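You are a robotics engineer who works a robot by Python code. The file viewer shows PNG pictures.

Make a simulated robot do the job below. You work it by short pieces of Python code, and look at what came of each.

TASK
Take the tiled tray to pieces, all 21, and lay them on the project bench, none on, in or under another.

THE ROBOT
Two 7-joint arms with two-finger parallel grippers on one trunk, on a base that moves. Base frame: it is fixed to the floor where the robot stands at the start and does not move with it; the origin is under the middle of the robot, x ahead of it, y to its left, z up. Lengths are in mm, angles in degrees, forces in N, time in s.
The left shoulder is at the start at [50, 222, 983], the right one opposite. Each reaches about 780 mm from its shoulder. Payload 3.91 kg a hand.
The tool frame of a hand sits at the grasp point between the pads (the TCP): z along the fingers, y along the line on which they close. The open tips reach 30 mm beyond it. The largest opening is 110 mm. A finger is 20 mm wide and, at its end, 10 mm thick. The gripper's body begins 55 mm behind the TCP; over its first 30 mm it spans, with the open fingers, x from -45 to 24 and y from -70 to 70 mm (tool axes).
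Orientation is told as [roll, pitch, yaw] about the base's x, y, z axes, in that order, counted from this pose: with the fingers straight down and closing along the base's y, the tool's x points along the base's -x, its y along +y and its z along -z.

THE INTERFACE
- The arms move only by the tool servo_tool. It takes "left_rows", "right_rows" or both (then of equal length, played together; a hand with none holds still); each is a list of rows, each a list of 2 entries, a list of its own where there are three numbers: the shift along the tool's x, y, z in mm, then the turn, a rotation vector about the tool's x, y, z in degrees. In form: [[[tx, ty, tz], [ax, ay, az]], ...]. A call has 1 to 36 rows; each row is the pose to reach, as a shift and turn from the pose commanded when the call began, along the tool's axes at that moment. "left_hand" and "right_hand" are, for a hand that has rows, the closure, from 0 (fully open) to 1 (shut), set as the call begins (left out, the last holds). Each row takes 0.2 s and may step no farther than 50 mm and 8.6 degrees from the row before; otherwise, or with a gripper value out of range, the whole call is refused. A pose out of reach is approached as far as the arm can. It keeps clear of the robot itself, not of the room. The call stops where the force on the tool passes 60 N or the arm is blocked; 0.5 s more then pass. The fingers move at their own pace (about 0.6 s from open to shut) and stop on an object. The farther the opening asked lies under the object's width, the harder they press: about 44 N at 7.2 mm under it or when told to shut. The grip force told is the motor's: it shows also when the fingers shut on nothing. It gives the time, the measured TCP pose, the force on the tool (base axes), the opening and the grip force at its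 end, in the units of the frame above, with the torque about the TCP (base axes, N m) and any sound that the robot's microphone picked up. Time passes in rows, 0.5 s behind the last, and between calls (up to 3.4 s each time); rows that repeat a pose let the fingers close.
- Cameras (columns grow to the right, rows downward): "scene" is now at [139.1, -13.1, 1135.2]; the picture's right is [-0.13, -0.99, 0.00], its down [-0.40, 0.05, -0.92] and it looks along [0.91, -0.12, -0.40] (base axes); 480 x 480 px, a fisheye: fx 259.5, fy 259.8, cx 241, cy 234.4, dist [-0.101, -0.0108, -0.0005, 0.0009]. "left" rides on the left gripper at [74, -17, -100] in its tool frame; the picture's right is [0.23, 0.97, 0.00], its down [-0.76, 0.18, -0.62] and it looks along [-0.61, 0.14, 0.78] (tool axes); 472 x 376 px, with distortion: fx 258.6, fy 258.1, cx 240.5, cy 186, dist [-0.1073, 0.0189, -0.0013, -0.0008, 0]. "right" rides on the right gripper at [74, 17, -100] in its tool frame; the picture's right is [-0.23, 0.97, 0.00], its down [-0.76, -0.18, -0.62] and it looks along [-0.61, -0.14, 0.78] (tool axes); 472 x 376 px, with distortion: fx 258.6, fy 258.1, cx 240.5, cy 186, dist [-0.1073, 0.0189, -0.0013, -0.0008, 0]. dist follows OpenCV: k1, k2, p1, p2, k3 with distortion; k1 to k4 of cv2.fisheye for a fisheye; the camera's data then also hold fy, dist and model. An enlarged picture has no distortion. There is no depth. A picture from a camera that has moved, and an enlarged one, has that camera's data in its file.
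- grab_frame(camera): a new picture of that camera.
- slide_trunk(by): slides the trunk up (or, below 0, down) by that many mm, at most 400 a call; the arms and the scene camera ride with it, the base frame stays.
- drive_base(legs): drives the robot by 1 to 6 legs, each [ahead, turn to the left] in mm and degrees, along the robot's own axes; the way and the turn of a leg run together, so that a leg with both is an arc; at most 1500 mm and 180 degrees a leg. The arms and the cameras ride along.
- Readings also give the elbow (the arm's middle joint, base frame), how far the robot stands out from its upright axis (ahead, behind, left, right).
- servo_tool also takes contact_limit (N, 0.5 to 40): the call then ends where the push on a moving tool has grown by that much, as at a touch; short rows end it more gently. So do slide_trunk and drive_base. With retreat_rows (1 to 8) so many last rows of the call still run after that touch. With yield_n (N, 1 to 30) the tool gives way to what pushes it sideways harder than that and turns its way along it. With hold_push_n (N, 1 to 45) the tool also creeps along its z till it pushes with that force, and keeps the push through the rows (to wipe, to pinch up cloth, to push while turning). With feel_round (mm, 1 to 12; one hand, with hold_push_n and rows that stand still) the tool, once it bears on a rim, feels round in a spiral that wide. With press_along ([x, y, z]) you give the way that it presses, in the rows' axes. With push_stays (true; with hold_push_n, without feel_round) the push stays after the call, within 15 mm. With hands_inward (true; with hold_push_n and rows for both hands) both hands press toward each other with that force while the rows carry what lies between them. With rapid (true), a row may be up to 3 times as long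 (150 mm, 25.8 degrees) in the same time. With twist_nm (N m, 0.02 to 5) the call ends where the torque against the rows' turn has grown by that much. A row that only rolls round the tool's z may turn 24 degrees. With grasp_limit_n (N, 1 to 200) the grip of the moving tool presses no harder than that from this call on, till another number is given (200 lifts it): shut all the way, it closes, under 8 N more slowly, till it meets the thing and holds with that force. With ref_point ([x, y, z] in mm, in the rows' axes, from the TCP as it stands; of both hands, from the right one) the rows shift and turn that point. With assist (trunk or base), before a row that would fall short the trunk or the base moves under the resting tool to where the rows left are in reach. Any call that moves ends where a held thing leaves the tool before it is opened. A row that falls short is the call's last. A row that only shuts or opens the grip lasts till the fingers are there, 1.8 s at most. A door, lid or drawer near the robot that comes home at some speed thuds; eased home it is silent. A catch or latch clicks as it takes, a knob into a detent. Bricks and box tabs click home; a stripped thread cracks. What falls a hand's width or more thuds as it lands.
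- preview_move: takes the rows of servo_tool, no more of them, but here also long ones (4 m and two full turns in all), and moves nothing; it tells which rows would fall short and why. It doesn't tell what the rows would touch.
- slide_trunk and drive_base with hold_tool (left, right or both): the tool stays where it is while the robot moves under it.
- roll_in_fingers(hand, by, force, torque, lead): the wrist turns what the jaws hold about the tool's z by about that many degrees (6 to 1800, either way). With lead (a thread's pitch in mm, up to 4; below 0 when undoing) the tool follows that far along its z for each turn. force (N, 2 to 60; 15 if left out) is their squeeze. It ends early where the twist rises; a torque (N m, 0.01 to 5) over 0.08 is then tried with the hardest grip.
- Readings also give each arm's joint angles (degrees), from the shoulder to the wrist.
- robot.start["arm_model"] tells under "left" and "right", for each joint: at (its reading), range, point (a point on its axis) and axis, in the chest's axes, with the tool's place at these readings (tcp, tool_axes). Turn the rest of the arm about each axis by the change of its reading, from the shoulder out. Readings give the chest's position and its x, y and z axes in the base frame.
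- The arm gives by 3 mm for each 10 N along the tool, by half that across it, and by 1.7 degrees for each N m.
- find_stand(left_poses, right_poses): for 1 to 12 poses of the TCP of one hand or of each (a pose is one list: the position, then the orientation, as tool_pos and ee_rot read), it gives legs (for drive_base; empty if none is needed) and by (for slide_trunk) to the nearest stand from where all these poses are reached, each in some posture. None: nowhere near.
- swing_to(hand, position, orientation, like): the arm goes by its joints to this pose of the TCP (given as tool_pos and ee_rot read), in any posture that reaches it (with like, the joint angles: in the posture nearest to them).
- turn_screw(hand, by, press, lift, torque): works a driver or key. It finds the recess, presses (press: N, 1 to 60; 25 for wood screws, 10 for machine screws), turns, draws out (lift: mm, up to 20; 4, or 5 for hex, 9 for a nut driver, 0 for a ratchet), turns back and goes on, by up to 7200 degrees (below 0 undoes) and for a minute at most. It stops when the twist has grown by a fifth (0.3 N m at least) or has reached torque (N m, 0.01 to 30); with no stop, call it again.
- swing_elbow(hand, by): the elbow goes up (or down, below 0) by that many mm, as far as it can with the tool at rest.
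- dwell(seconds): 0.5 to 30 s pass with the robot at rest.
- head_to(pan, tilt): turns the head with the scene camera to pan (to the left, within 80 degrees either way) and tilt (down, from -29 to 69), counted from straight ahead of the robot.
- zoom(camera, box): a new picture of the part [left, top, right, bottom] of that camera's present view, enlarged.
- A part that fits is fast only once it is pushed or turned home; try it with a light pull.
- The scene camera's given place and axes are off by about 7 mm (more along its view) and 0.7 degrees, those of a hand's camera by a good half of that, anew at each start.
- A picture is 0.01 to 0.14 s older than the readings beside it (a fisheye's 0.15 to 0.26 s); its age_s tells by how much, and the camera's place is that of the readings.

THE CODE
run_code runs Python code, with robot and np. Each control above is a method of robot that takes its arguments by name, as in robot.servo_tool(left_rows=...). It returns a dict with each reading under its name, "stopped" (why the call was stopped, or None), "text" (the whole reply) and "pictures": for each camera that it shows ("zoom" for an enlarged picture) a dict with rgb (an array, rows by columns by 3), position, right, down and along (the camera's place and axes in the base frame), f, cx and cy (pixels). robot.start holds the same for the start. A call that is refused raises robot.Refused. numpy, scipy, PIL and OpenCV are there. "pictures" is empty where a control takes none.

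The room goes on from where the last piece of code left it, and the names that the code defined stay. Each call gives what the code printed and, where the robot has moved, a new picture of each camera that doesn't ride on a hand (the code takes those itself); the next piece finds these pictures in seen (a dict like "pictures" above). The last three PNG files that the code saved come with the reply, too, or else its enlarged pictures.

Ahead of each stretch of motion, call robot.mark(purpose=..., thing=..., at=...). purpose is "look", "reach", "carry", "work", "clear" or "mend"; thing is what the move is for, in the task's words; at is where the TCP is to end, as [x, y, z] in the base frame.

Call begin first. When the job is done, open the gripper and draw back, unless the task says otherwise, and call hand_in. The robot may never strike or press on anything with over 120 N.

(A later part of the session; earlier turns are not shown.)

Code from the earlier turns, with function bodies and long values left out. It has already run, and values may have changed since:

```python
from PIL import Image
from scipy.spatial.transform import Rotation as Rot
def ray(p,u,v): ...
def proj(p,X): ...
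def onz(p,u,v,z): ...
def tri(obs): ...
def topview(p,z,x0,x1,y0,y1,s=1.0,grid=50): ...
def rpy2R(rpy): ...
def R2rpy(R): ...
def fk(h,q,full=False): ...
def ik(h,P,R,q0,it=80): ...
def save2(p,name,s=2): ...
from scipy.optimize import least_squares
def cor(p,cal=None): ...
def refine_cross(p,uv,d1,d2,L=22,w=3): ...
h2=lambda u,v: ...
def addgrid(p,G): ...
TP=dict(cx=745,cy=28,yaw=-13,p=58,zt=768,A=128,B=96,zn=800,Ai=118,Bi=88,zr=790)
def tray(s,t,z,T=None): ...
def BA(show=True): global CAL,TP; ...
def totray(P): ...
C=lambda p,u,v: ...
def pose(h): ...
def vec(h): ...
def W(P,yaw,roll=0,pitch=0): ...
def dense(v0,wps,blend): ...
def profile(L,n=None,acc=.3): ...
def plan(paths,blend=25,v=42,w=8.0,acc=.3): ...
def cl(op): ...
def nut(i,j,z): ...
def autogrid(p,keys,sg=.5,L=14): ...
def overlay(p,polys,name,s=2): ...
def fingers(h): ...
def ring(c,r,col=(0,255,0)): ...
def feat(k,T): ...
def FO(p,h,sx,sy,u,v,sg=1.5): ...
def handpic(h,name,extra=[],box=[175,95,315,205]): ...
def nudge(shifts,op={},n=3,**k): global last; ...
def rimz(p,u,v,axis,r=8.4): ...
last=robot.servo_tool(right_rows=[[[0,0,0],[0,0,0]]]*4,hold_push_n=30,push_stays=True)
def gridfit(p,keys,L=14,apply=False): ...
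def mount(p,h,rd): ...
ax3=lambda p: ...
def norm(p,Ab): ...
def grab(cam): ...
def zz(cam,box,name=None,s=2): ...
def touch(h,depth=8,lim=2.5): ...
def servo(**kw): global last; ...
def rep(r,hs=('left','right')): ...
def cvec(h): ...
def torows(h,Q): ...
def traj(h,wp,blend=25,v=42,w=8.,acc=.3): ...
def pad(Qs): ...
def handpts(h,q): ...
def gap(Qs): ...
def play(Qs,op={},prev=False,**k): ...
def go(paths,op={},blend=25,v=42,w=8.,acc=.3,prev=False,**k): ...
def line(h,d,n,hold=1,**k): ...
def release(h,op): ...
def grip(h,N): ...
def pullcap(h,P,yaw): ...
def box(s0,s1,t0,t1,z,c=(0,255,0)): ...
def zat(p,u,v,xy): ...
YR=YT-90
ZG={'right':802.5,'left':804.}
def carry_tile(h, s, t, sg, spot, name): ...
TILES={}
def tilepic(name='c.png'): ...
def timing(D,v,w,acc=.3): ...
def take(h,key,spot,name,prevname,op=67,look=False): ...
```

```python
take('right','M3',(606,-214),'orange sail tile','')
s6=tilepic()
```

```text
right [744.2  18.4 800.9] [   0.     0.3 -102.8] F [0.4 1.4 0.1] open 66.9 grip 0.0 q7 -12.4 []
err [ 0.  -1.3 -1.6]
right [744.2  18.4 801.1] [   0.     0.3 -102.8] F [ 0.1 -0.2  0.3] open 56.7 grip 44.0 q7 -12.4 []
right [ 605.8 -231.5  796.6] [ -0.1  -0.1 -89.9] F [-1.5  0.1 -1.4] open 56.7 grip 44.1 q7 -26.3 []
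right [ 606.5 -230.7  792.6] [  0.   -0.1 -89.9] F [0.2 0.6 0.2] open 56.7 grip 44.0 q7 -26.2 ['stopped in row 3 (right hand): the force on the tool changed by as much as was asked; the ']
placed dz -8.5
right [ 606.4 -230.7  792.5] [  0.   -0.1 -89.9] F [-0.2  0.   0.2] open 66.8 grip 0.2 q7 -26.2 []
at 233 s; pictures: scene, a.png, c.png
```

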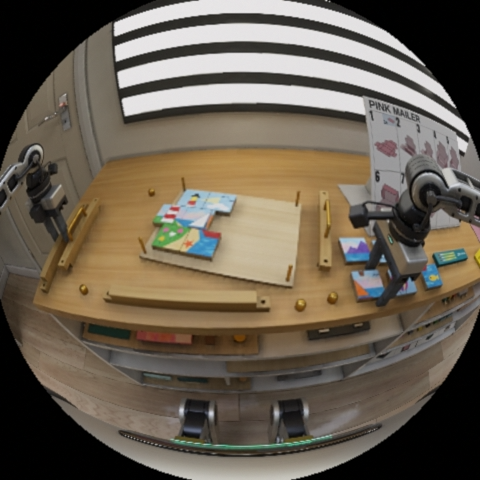

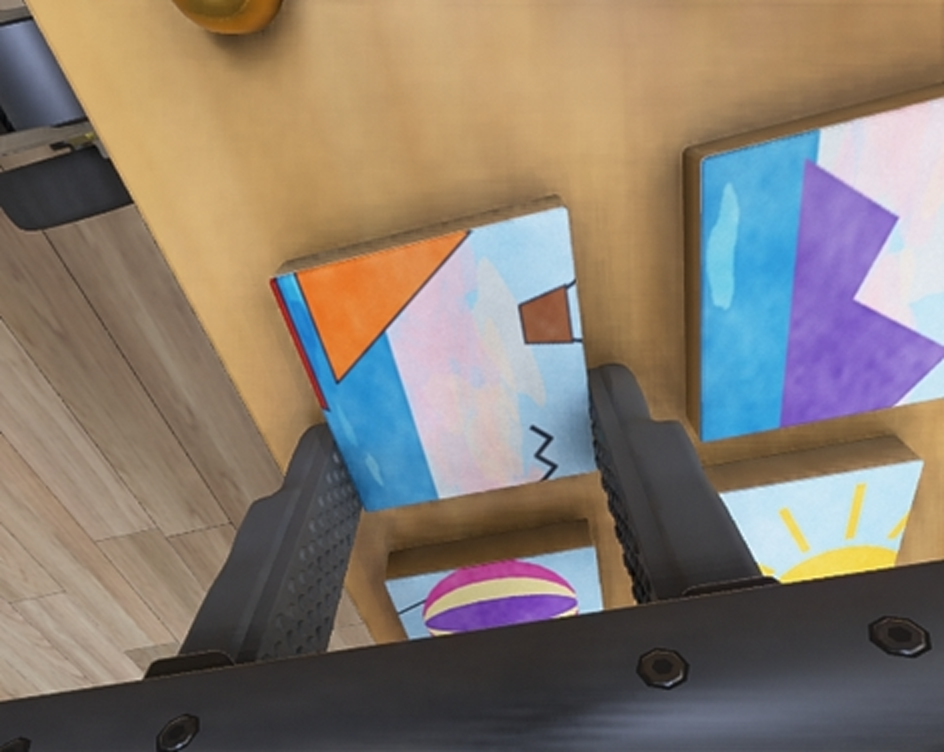

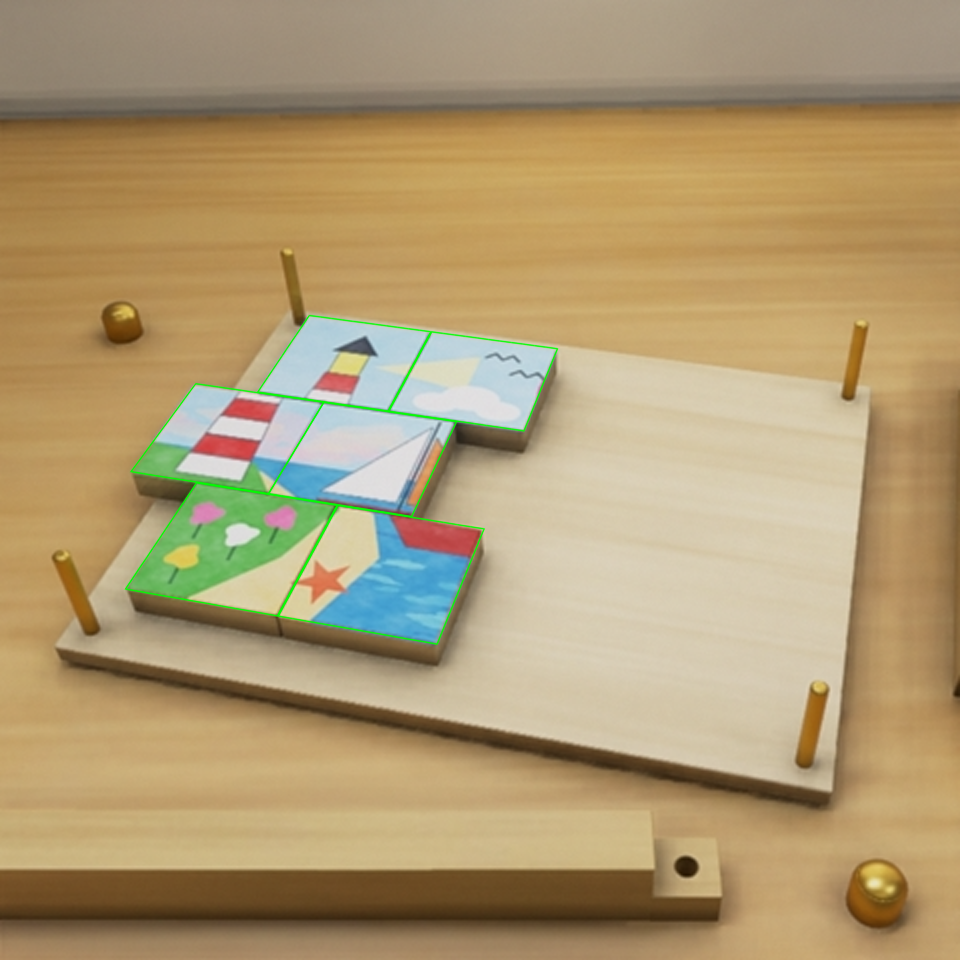

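```python
robot.mark(purpose='clear',thing='orange sail tile and far long rail',at=[575,-270,930])
P=vec('right')[:3]; PL=vec('left')[:3]
play({'right':traj('right',[W([P[0],P[1],870],-90),W([575,-270,930],-90)],[30]),'left':traj('left',[W([PL[0],PL[1],866],180)])})
def take(h,key,spot,name,op=67,lift=True,off=16.7):
    sg=-1 if h=='right' else 1; y0=YR if h=='right' else YR+360
    s,t=TILES[key]; s=s+sg*off; P=vec(h)[:3]; yaw=cvec(h)[5]%360-(360 if h=='right' else 0)
    robot.mark(purpose='reach',thing=name,at=tray(s,t,ZG[h]).tolist())
    wp=[W([P[0],P[1],866],yaw),W(tray(s,t,866),y0),W(tray(s,t,ZG[h]),y0)]
    Q={h:traj(h,wp if lift else wp[1:],[28,22] if lift else [22])}
    assert gap(Q).min()>40
    play(Q,op={h:op})
    e=totray(vec(h)[:3])-[s,t,ZG[h]]; print('err',e)
    assert not last['stopped'] and np.linalg.norm(last[h+'_ft_force'])<3.5 and np.abs(e).max()<3.2
    carry_tile(h,s,t,sg,spot,name); del TILES[key]
    pic=zz(h,[60,0,420,215],'a.png')
    robot.mark(purpose='clear',thing=name,at=[spot[0],spot[1]+sg*16.7,866])
    release(h,op)
take('left','M1',(805,310),'lighthouse tile of the middle row',lift=False,off=17.5)
s6=tilepic()
```

```text
left [706.3 414.8 866. ] [   0.    -0.2 -179.9] F [-0.5 -0.4 -1.3] open 31.9 grip 0.0 q7 20.8 right [ 574.4 -270.6  928.9] [  0.    0.  -89.9] F [-1.1 -0.3 -0.3] open 66.8 grip 0.1 q7 -32.3 []
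left [778.3 163.6 801.8] [  -0.1    0.1 -102.6] F [ 0.1 -0.2 -0.3] open 67.0 grip 0.1 q7 125.9 []
err [-1.1 -0.1 -2.2]
left [778.2 163.9 801.8] [  -0.1    0.1 -102.6] F [-0.5  0.2  0.6] open 56.5 grip 43.4 q7 125.9 []
left [806.4 327.3 797.3] [ -0.1  -0.1 -90.1] F [0.7 0.1 2.1] open 56.5 grip 44.1 q7 113.0 []
left [806.3 327.4 797.4] [ -0.2  -0.1 -90. ] F [-0.2  1.2  0.5] open 56.5 grip 43.9 q7 113.0 ['stopped in row 2 (left hand): the force on the tool changed by as much as was asked; the c']
placed dz -4.4
left [806.3 327.2 797.3] [ -0.2  -0.1 -90.1] F [-0.4  0.5 -0.3] open 67.0 grip 0.0 q7 113.1 []
at 242 s; pictures: scene, a.png, c.png
```

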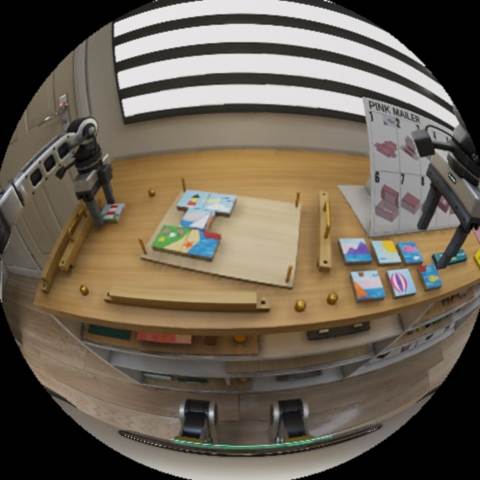

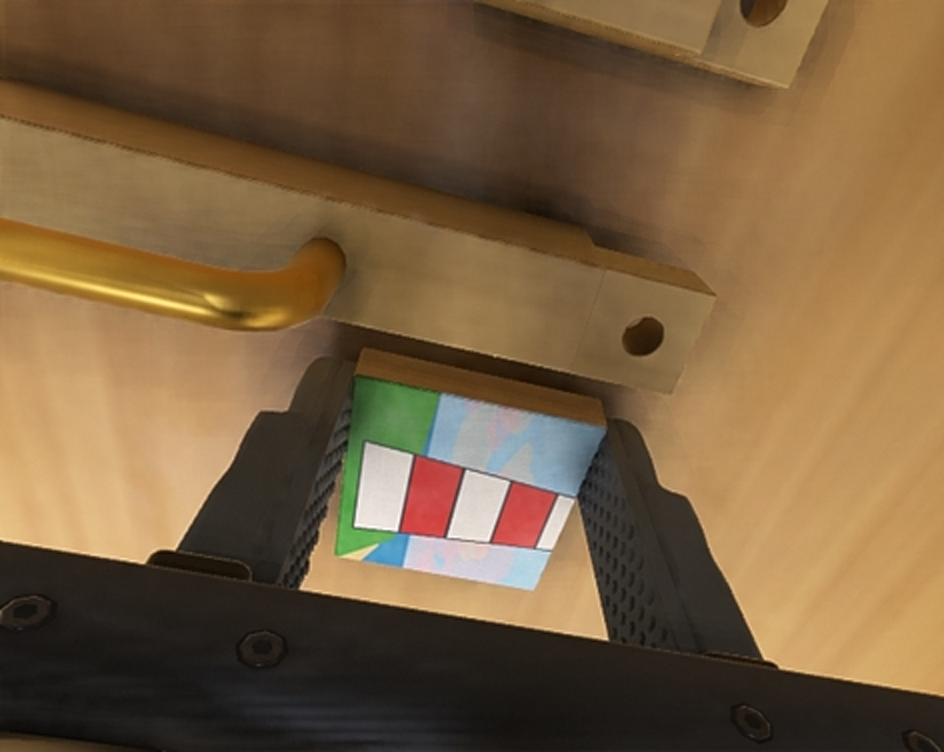

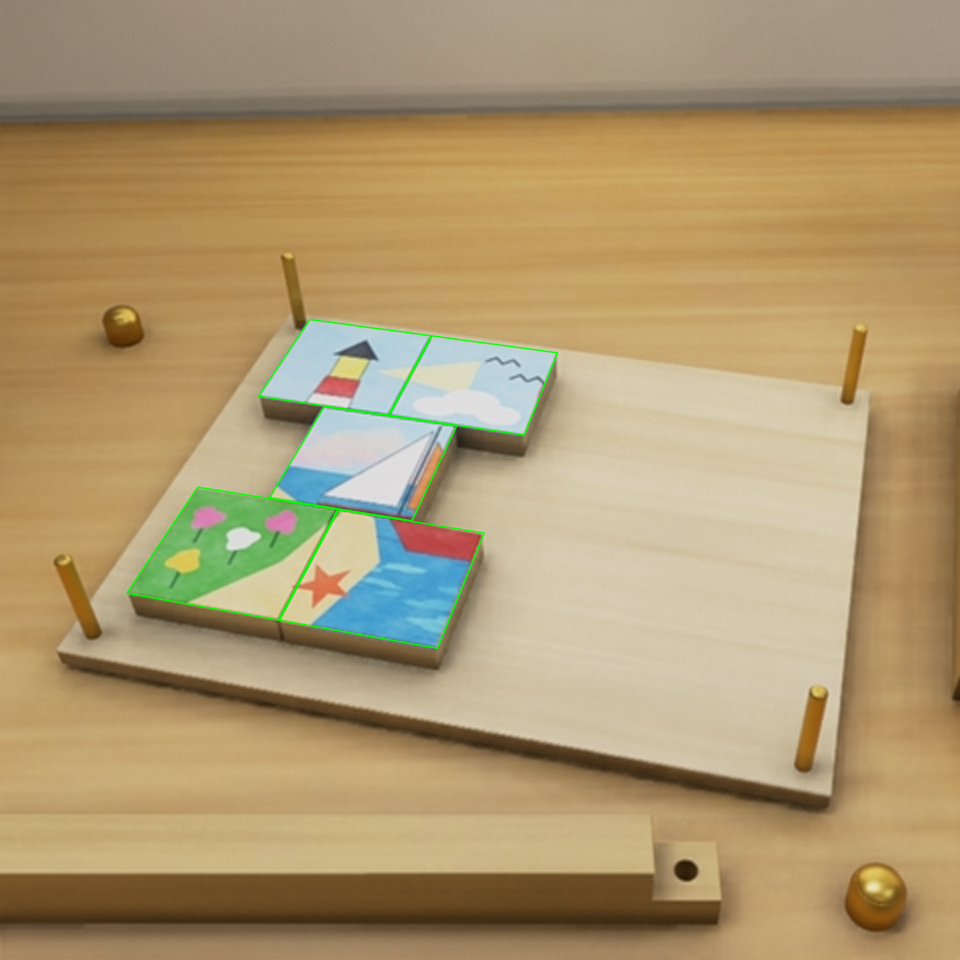

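```python
def wbox(x,y,z,c=(0,255,0),r=29):
    cs=np.array([[x-r,y-r,z],[x+r,y-r,z],[x+r,y+r,z],[x-r,y+r,z],[x-r,y-r,z]]); return (np.concatenate([np.linspace(cs[i],cs[i+1],8) for i in range(4)]),c)
print(last['chest position'],last['left_joint angles'])
l6=zz('left',[130,60,350,200]); overlay(l6,[wbox(806.3,310.5,770.5)]+fingers('left'),'a.png')
s6=zz('scene',[80,180,150,250]); overlay(s6,[wbox(806.3,310.5,770.5)]+fingers('left'),'c.png')
```

```text
[263.6, -0.3, 988.8] [83.2, 45.7, -78.1, 69.6, -96.9, 95.0, 113.1]
at 242 s; pictures: a.png, c.png
```

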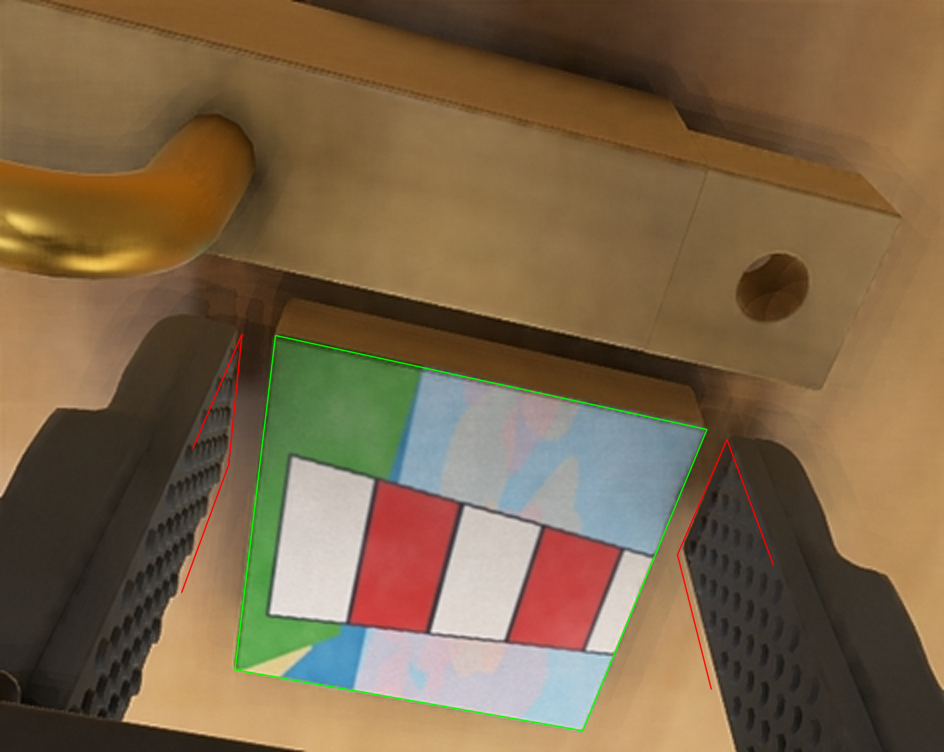

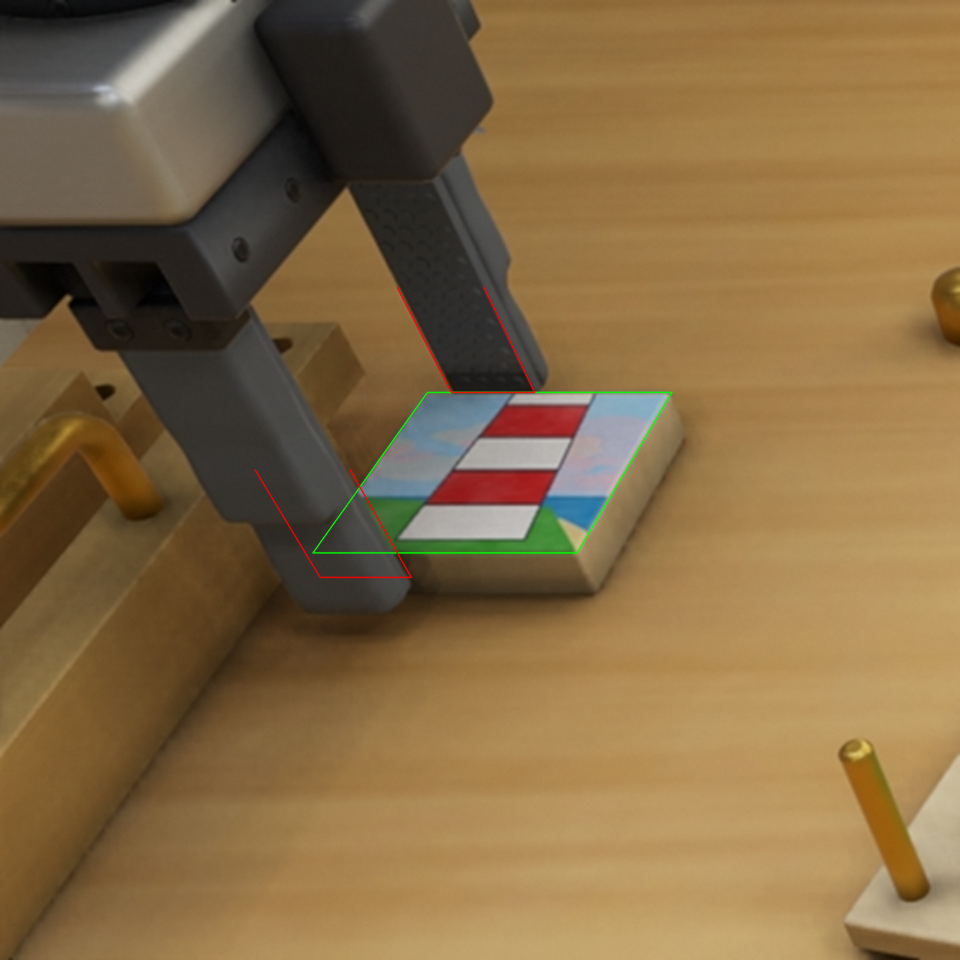

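```python
pz=zz('left',[60,0,420,215],'a.png'); q=cor(pz)
uv=np.array([h2(355,377),h2(606,428),h2(533,589),h2(335,554)])
def corners(x):
    Rr=Rot.from_rotvec(np.radians(x[3:])).as_matrix()
    return np.array([[-29,29,0],[29,29,0],[29,-29,0],[-29,-29,0]])@Rr.T+x[:3]
f=least_squares(lambda x:(proj(q,corners(x))-uv).ravel(),[806,310,770,0,0,0]); print(f.x,f.fun); print(corners(f.x))
```

```text
[806.3 309.3 771.3   5.    0.5   0. ] [-0.1 -0.5 -0.1  0.4 -0.  -0.4  0.2  0.5]
[[777.3 338.1 774. ]
 [835.3 338.2 773.6]
 [835.3 280.4 768.5]
 [777.3 280.4 769. ]]
at 242 s; pictures: a.png
```

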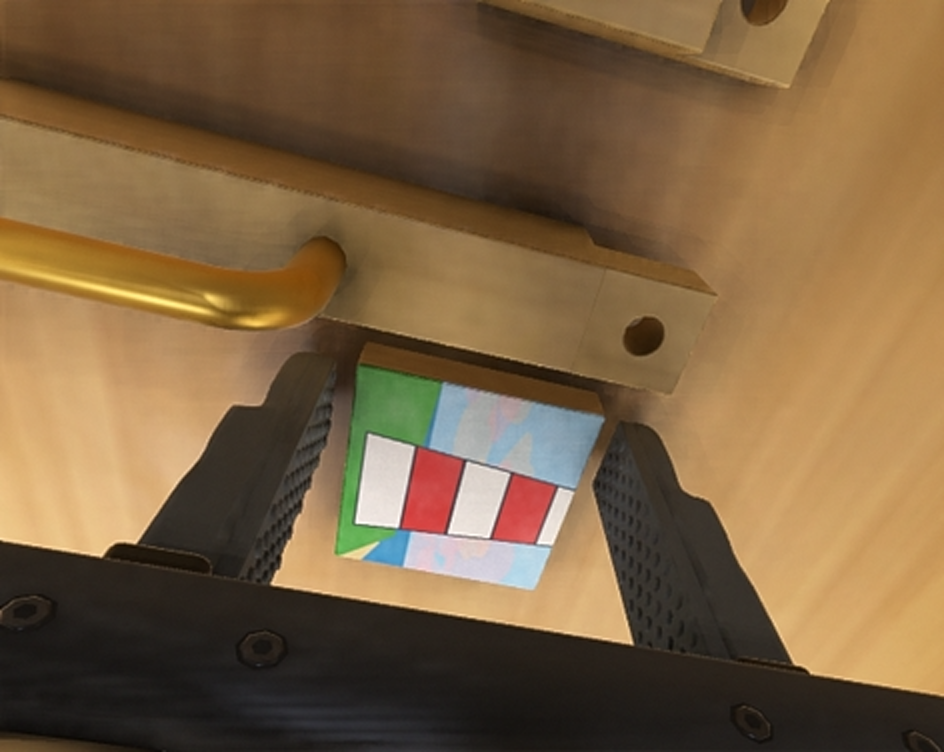

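```python
def carry_tile(h,s,t,sg,spot,name):
    grip(h,200); zg=vec(h)[2]
    assert 55<last[h+'_opening']<60, 'no tile'
    y1=-90 if h=='right' else 270; y0=YR if h=='right' else YR+360
    T=[spot[0],spot[1]+sg*16.7]
    robot.mark(purpose='carry',thing=name,at=[T[0],T[1],zg-10.8])
    go({h:[W(tray(s+sg*3,t+np.sign(t)*1.5,868),y0),W(T+[864],y1),W(T+[zg-10.8+5],y1)]},blend=[22,28])
    assert 55<last[h+'_opening']<60, 'lost'
    assert touch(h,11), 'no touch'
    dz=vec(h)[2]-zg; print('placed dz',round(dz,1))
    if dz>-6.5:
        touch(h,dz+10.5+2,lim=7); print('levelled dz',round(vec(h)[2]-zg,1))
take('left','F1',(805,239),'far left tile')
s6=tilepic()
```

```text
left [829.8 121.8 804.1] [   0.4    0.  -102.4] F [-0.3  0.3 -0.7] open 67.0 grip 0.0 q7 119.4 []
err [-1.5  1.   0.1]
left [829.8 121.6 803.8] [   0.3    0.  -102.4] F [ 0.2 -0.3  0.3] open 56.7 grip 43.8 q7 119.3 []
left [805.1 256.3 798.9] [ -0.2  -0.2 -90.2] F [ 0.2  0.6 -0.2] open 56.7 grip 44.2 q7 122.9 []
left [805.5 256.7 794. ] [ -0.2  -0.2 -90.2] F [-0.7 -0.5  0.2] open 56.7 grip 43.9 q7 122.9 ['stopped in row 4 (left hand): the force on the tool changed by as much as was asked; the c']
placed dz -9.8
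left [805.5 256.6 793.9] [ -0.2  -0.2 -90.2] F [ 0.9 -0.6  0.7] open 66.4 grip 0.0 q7 122.9 []
at 250 s; pictures: scene, a.png, c.png
```

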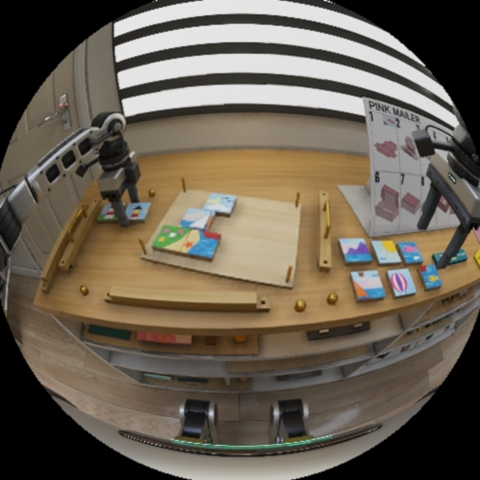

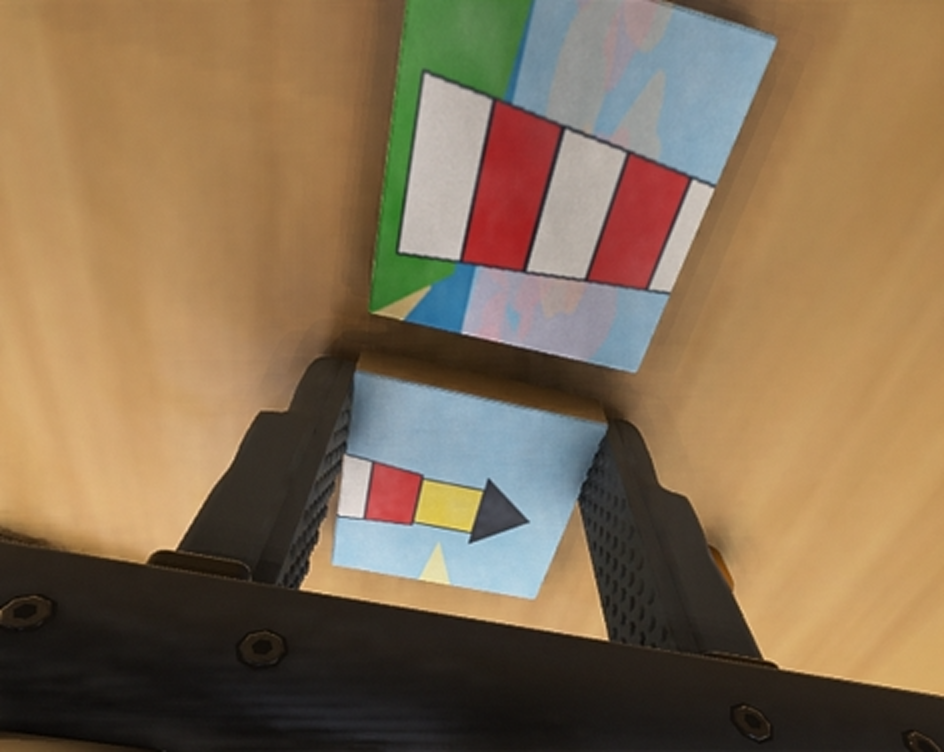

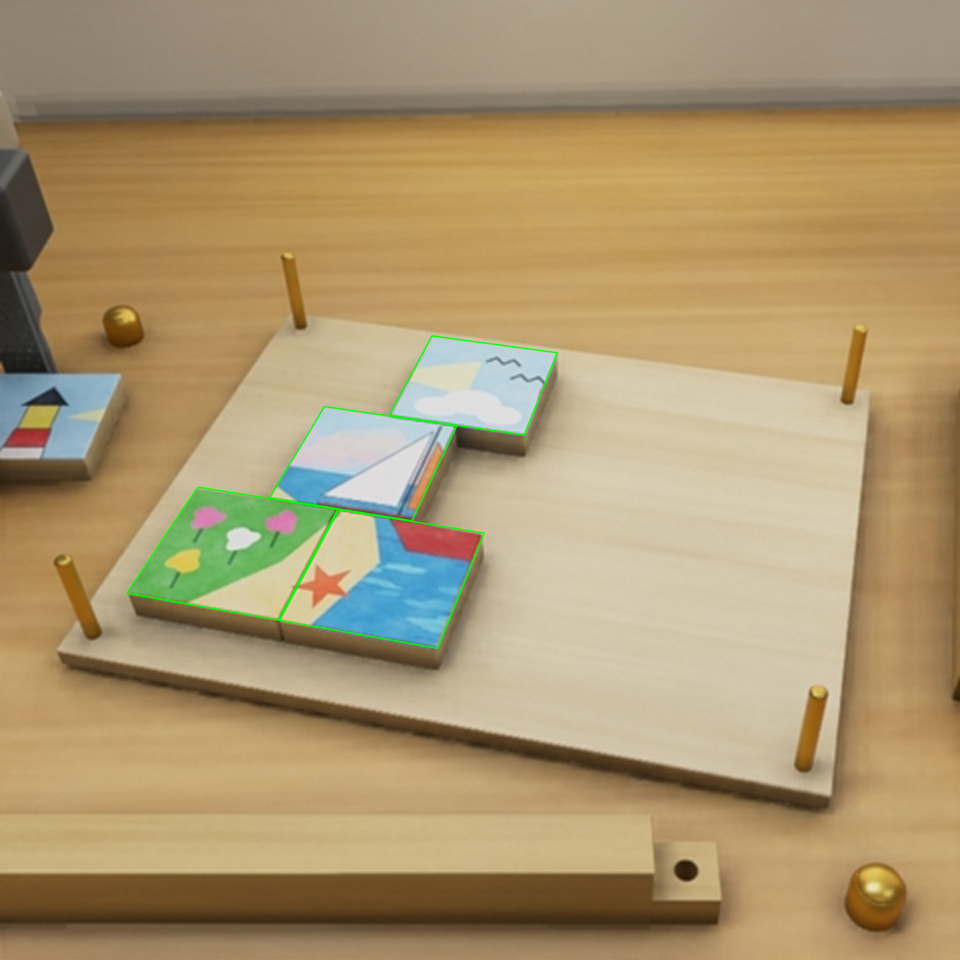

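```python
take('left','N1',(725,310),'flower tile')
s6=tilepic()
```

```text
left [714.5 147.9 802.3] [   0.2   -0.1 -103. ] F [-0.4 -0.3  0.2] open 66.4 grip 0.1 q7 138.5 []
err [-1.4 -0.4 -1.7]
left [714.8 148.  802.1] [   0.2   -0.1 -103. ] F [ 0.6 -0.2  0.2] open 56.5 grip 44.2 q7 138.4 []
left [722.5 327.2 796.3] [ -0.2   0.1 -90. ] F [ 0.   0.4 -0.6] open 56.5 grip 44.6 q7 124.3 []
left [723.1 325.9 793. ] [ -0.1   0.  -90. ] F [-0.2  0.2  0.4] open 56.5 grip 44.0 q7 124.3 ['stopped in row 4 (left hand): the force on the tool changed by as much as was asked; the c']
placed dz -9.1
left [723.  325.9 792.9] [ -0.1   0.  -90. ] F [0.4 0.6 0.8] open 66.6 grip 0.1 q7 124.3 []
at 257 s; pictures: scene, a.png, c.png
```

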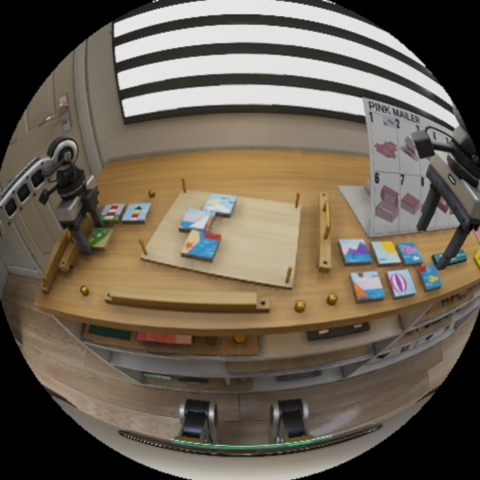

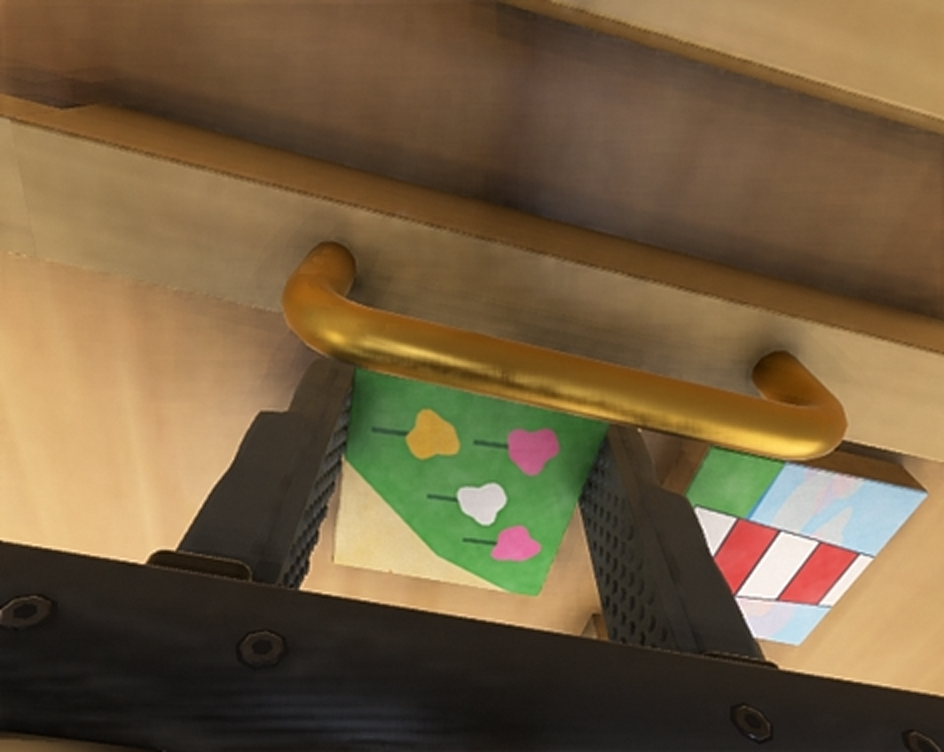

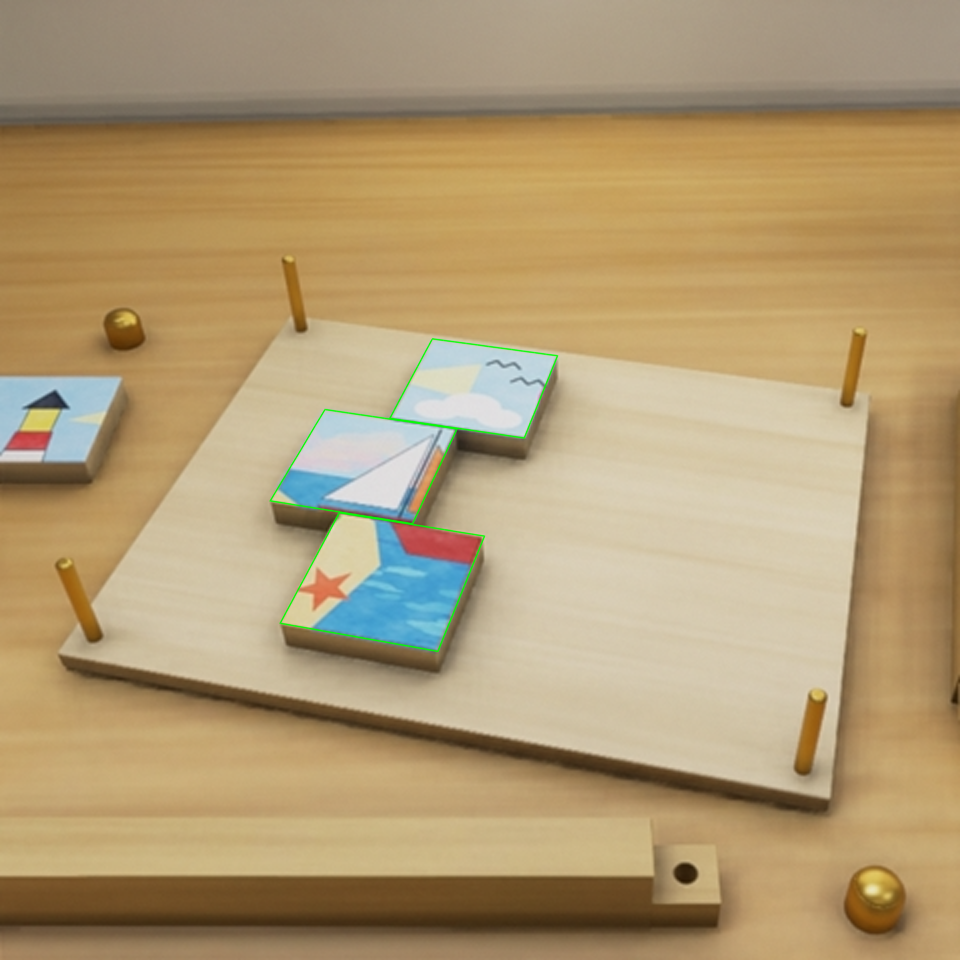

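```python
take('left','M2',(644,310),'white sail tile',off=17.8)
s6=tilepic()
```

```text
left [766.8 110.1 803.5] [   0.     0.  -102.6] F [-0.2 -0.4 -0.8] open 66.6 grip 0.0 q7 132.8 []
err [ 1.9  0.5 -0.5]
left [766.6 109.9 803.5] [   0.1    0.  -102.6] F [ 0.  -0.2  0.4] open 56.7 grip 43.8 q7 132.8 []
left [644.8 327.  796.9] [  0.3   0.  -89.7] F [-0.2 -0.4 -0.4] open 56.7 grip 44.0 q7 131.8 []
left [644.3 328.1 791.9] [  0.2   0.  -89.7] F [0.1 0.3 0.9] open 56.7 grip 43.9 q7 131.7 ['stopped in row 4 (left hand): the force on the tool changed by as much as was asked; the c']
placed dz -11.6
left [644.3 328.2 791.9] [  0.2   0.  -89.7] F [-0.5 -0.5  0.2] open 66.8 grip 0.0 q7 131.7 []
at 266 s; pictures: scene, a.png, c.png
```

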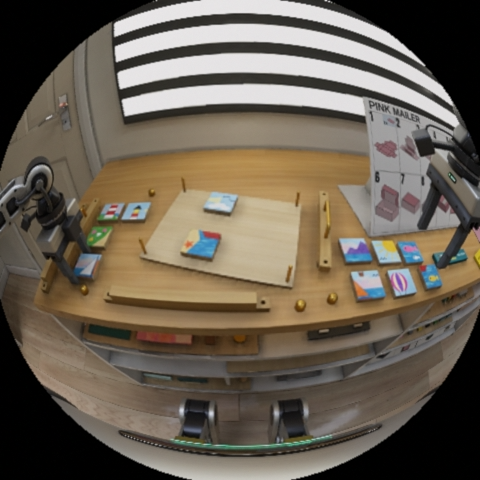

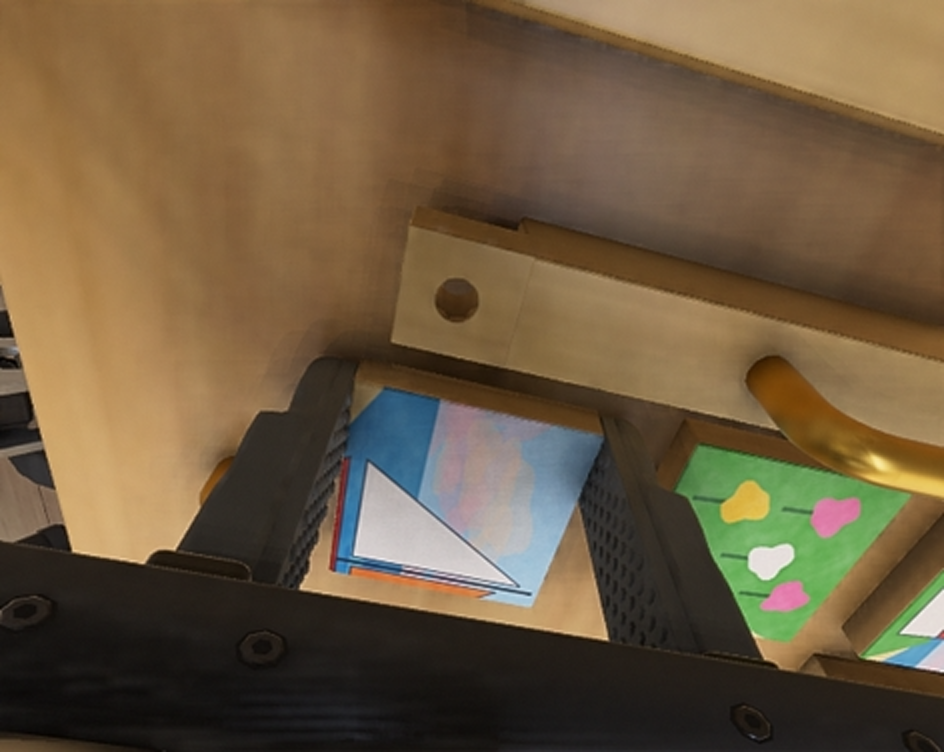

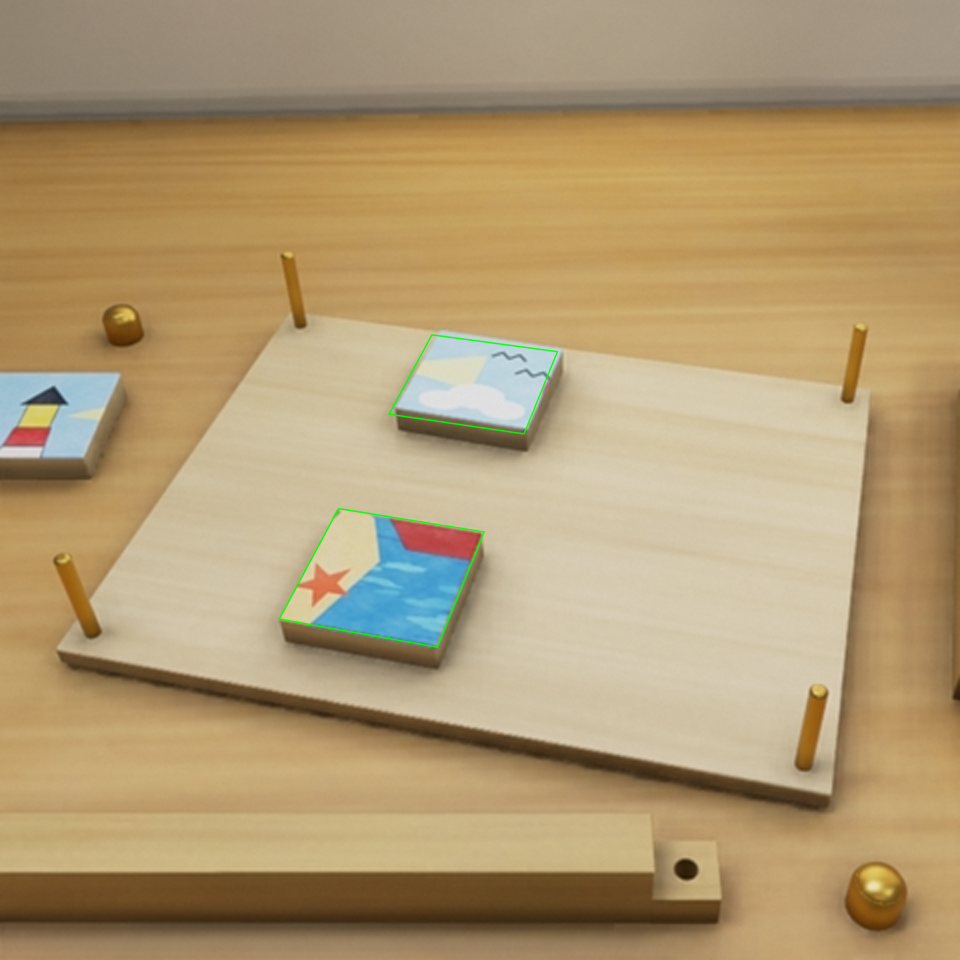

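```python
cs=np.array([totray(onz(cor(s6),*h2(u,v),TP['zt'])) for u,v in[(441,331),(563,349),(527,427),(396,408)]]); print(cs)
TILES['F2']=cs.mean(0)[:2]
def take2(h,key,spot,name,op=67):
    y0=YR+360; s,t=TILES[key]; P=vec(h)[:3]; yaw=cvec(h)[5]%360
    robot.mark(purpose='reach',thing=name,at=tray(s,t,ZG[h]).tolist())
    play({h:traj(h,[W([P[0],P[1],866],yaw),W(tray(s,t,866),y0),W(tray(s,t,ZG[h]),y0)],[28,22])},op={h:op})
    e=totray(vec(h)[:3])-[s,t,ZG[h]]; print('err',e)
    assert not last['stopped'] and np.linalg.norm(last[h+'_ft_force'])<3.5 and np.abs(e).max()<3.2
    carry_tile(h,s,t,0,spot,name); del TILES[key]
    pic=zz(h,[60,0,420,215],'a.png')
    robot.mark(purpose='clear',thing=name,at=[spot[0],spot[1],866])
    release(h,op)
take2('left','F2',(725,239),'cloud tile')
s6=tilepic()
```

```text
[[ 54.8  90.8 781.5]
 [ -2.   89.6 781.5]
 [ -0.1  33.7 781.5]
 [ 56.5  33.7 781.5]]
left [815.7  48.4 803.7] [  -0.1    0.1 -102.8] F [ 0.1 -0.8  0.1] open 66.8 grip 0.1 q7 125.7 []
err [ 0.9 -0.1 -0.3]
left [815.8  48.4 803.6] [  -0.1    0.1 -102.8] F [-0.5 -0.1  0.4] open 57.0 grip 43.4 q7 125.7 []
left [725.2 236.6 798.3] [ -0.2   0.3 -89.8] F [-0.7  0.6  0.1] open 57.0 grip 44.3 q7 138.5 []
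left [725.8 236.6 793.1] [ -0.2   0.3 -89.8] F [ 0.3  0.1 -0.6] open 57.0 grip 44.3 q7 138.5 ['stopped in row 4 (left hand): the force on the tool changed by as much as was asked; the c']
placed dz -10.5
left [725.7 236.6 793.1] [ -0.2   0.3 -89.8] F [-0.5 -0.1  0. ] open 67.0 grip 0.1 q7 138.5 []
at 274 s; pictures: scene, a.png, c.png
```

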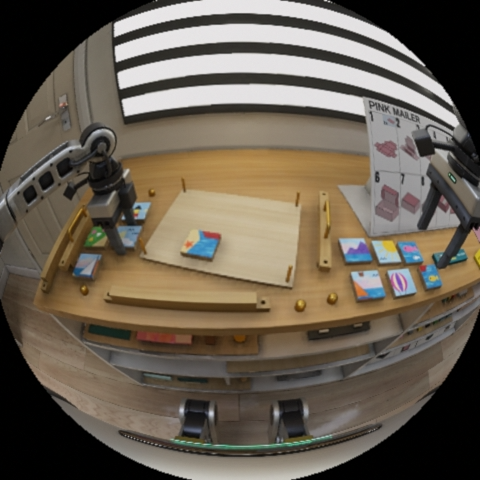

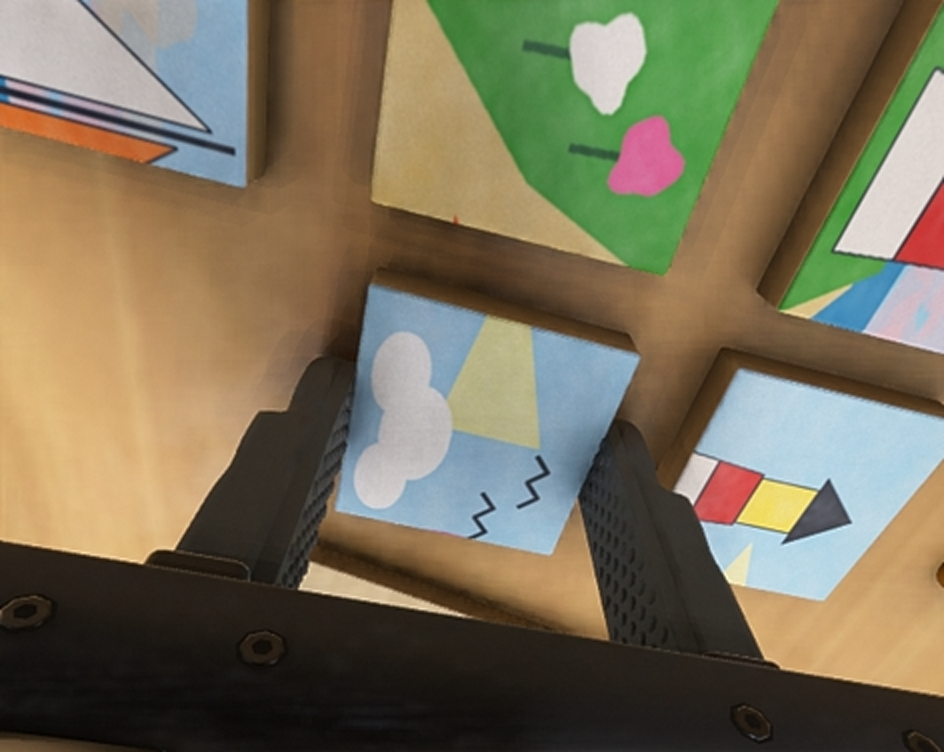

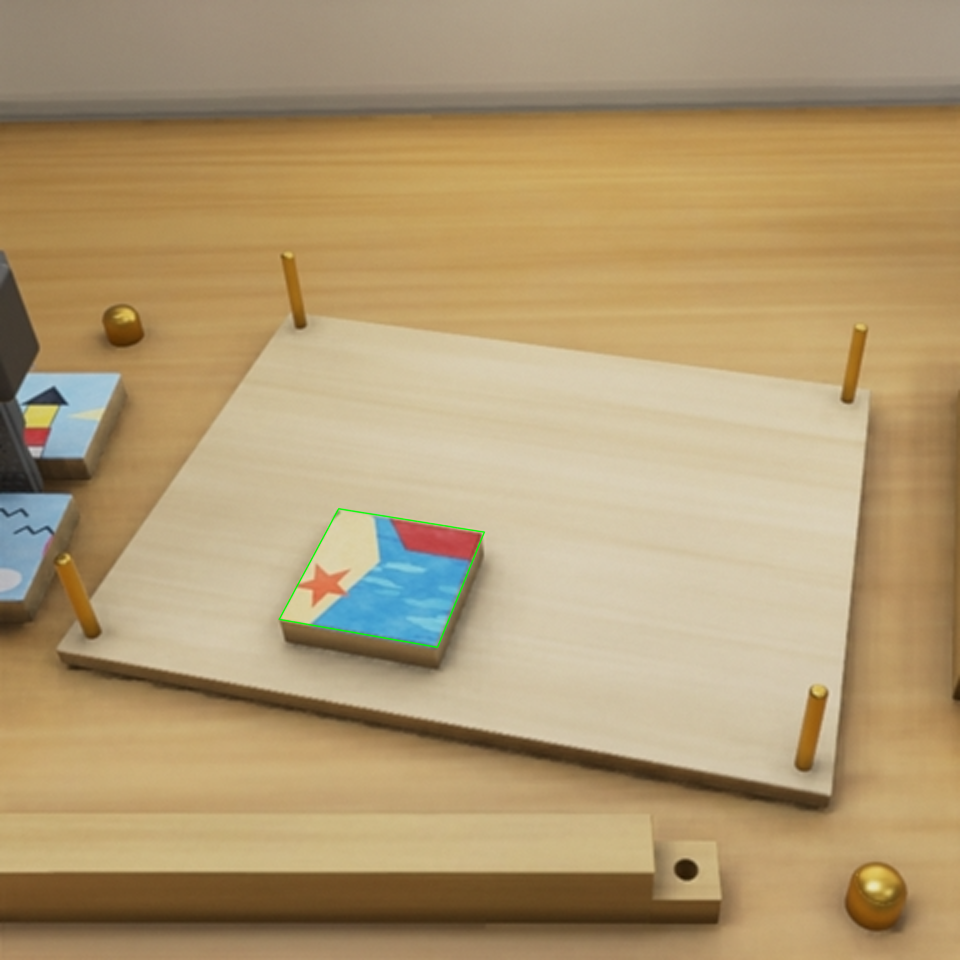

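```python
take2('left','N2',(646,240),'starfish tile')
P=vec('left')[:3]
robot.mark(purpose='clear',thing='starfish tile',at=[590,270,940])
go({'left':[W([P[0],P[1],875],270),W([590,270,940],270)]},blend=[30],op={'left':110} if False else {})
S9=grab('scene')
Image.fromarray(topview(cor(S9),770,500,1000,-550,500,1,0)).save('a.png')
a9=zz('scene',[30,160,230,330],'b.png'); b9=zz('scene',[270,160,470,330],'c.png')
```

```text
left [697.3  75.7 804. ] [   0.1   -0.1 -103. ] F [-0.2  0.   0.2] open 67.0 grip 0.2 q7 148.0 []
err [-0.5 -1.3  0. ]
left [697.4  75.8 803.8] [   0.1   -0.2 -103. ] F [ 0.8 -0.6 -0.4] open 56.4 grip 44.1 q7 148.0 []
left [644.4 241.1 797.3] [ -0.2  -0.2 -89.9] F [-0.7 -0.6 -0.5] open 56.4 grip 43.6 q7 147.4 []
left [645.8 240.1 794.4] [ -0.1  -0.2 -89.9] F [-0.1  1.1  0.3] open 56.4 grip 44.8 q7 147.5 ['stopped in row 3 (left hand): the force on the tool changed by as much as was asked; the c']
placed dz -9.4
left [645.8 240.1 794.4] [ -0.1  -0.2 -89.9] F [ 0.2  0.1 -0.6] open 66.9 grip 0.0 q7 147.6 []
left [589.7 270.6 939.3] [  0.1   0.3 -89.9] F [-0.6  0.4  0.1] open 66.9 grip 0.0 q7 149.4 []
at 284 s; pictures: scene, a.png, b.png, c.png
```

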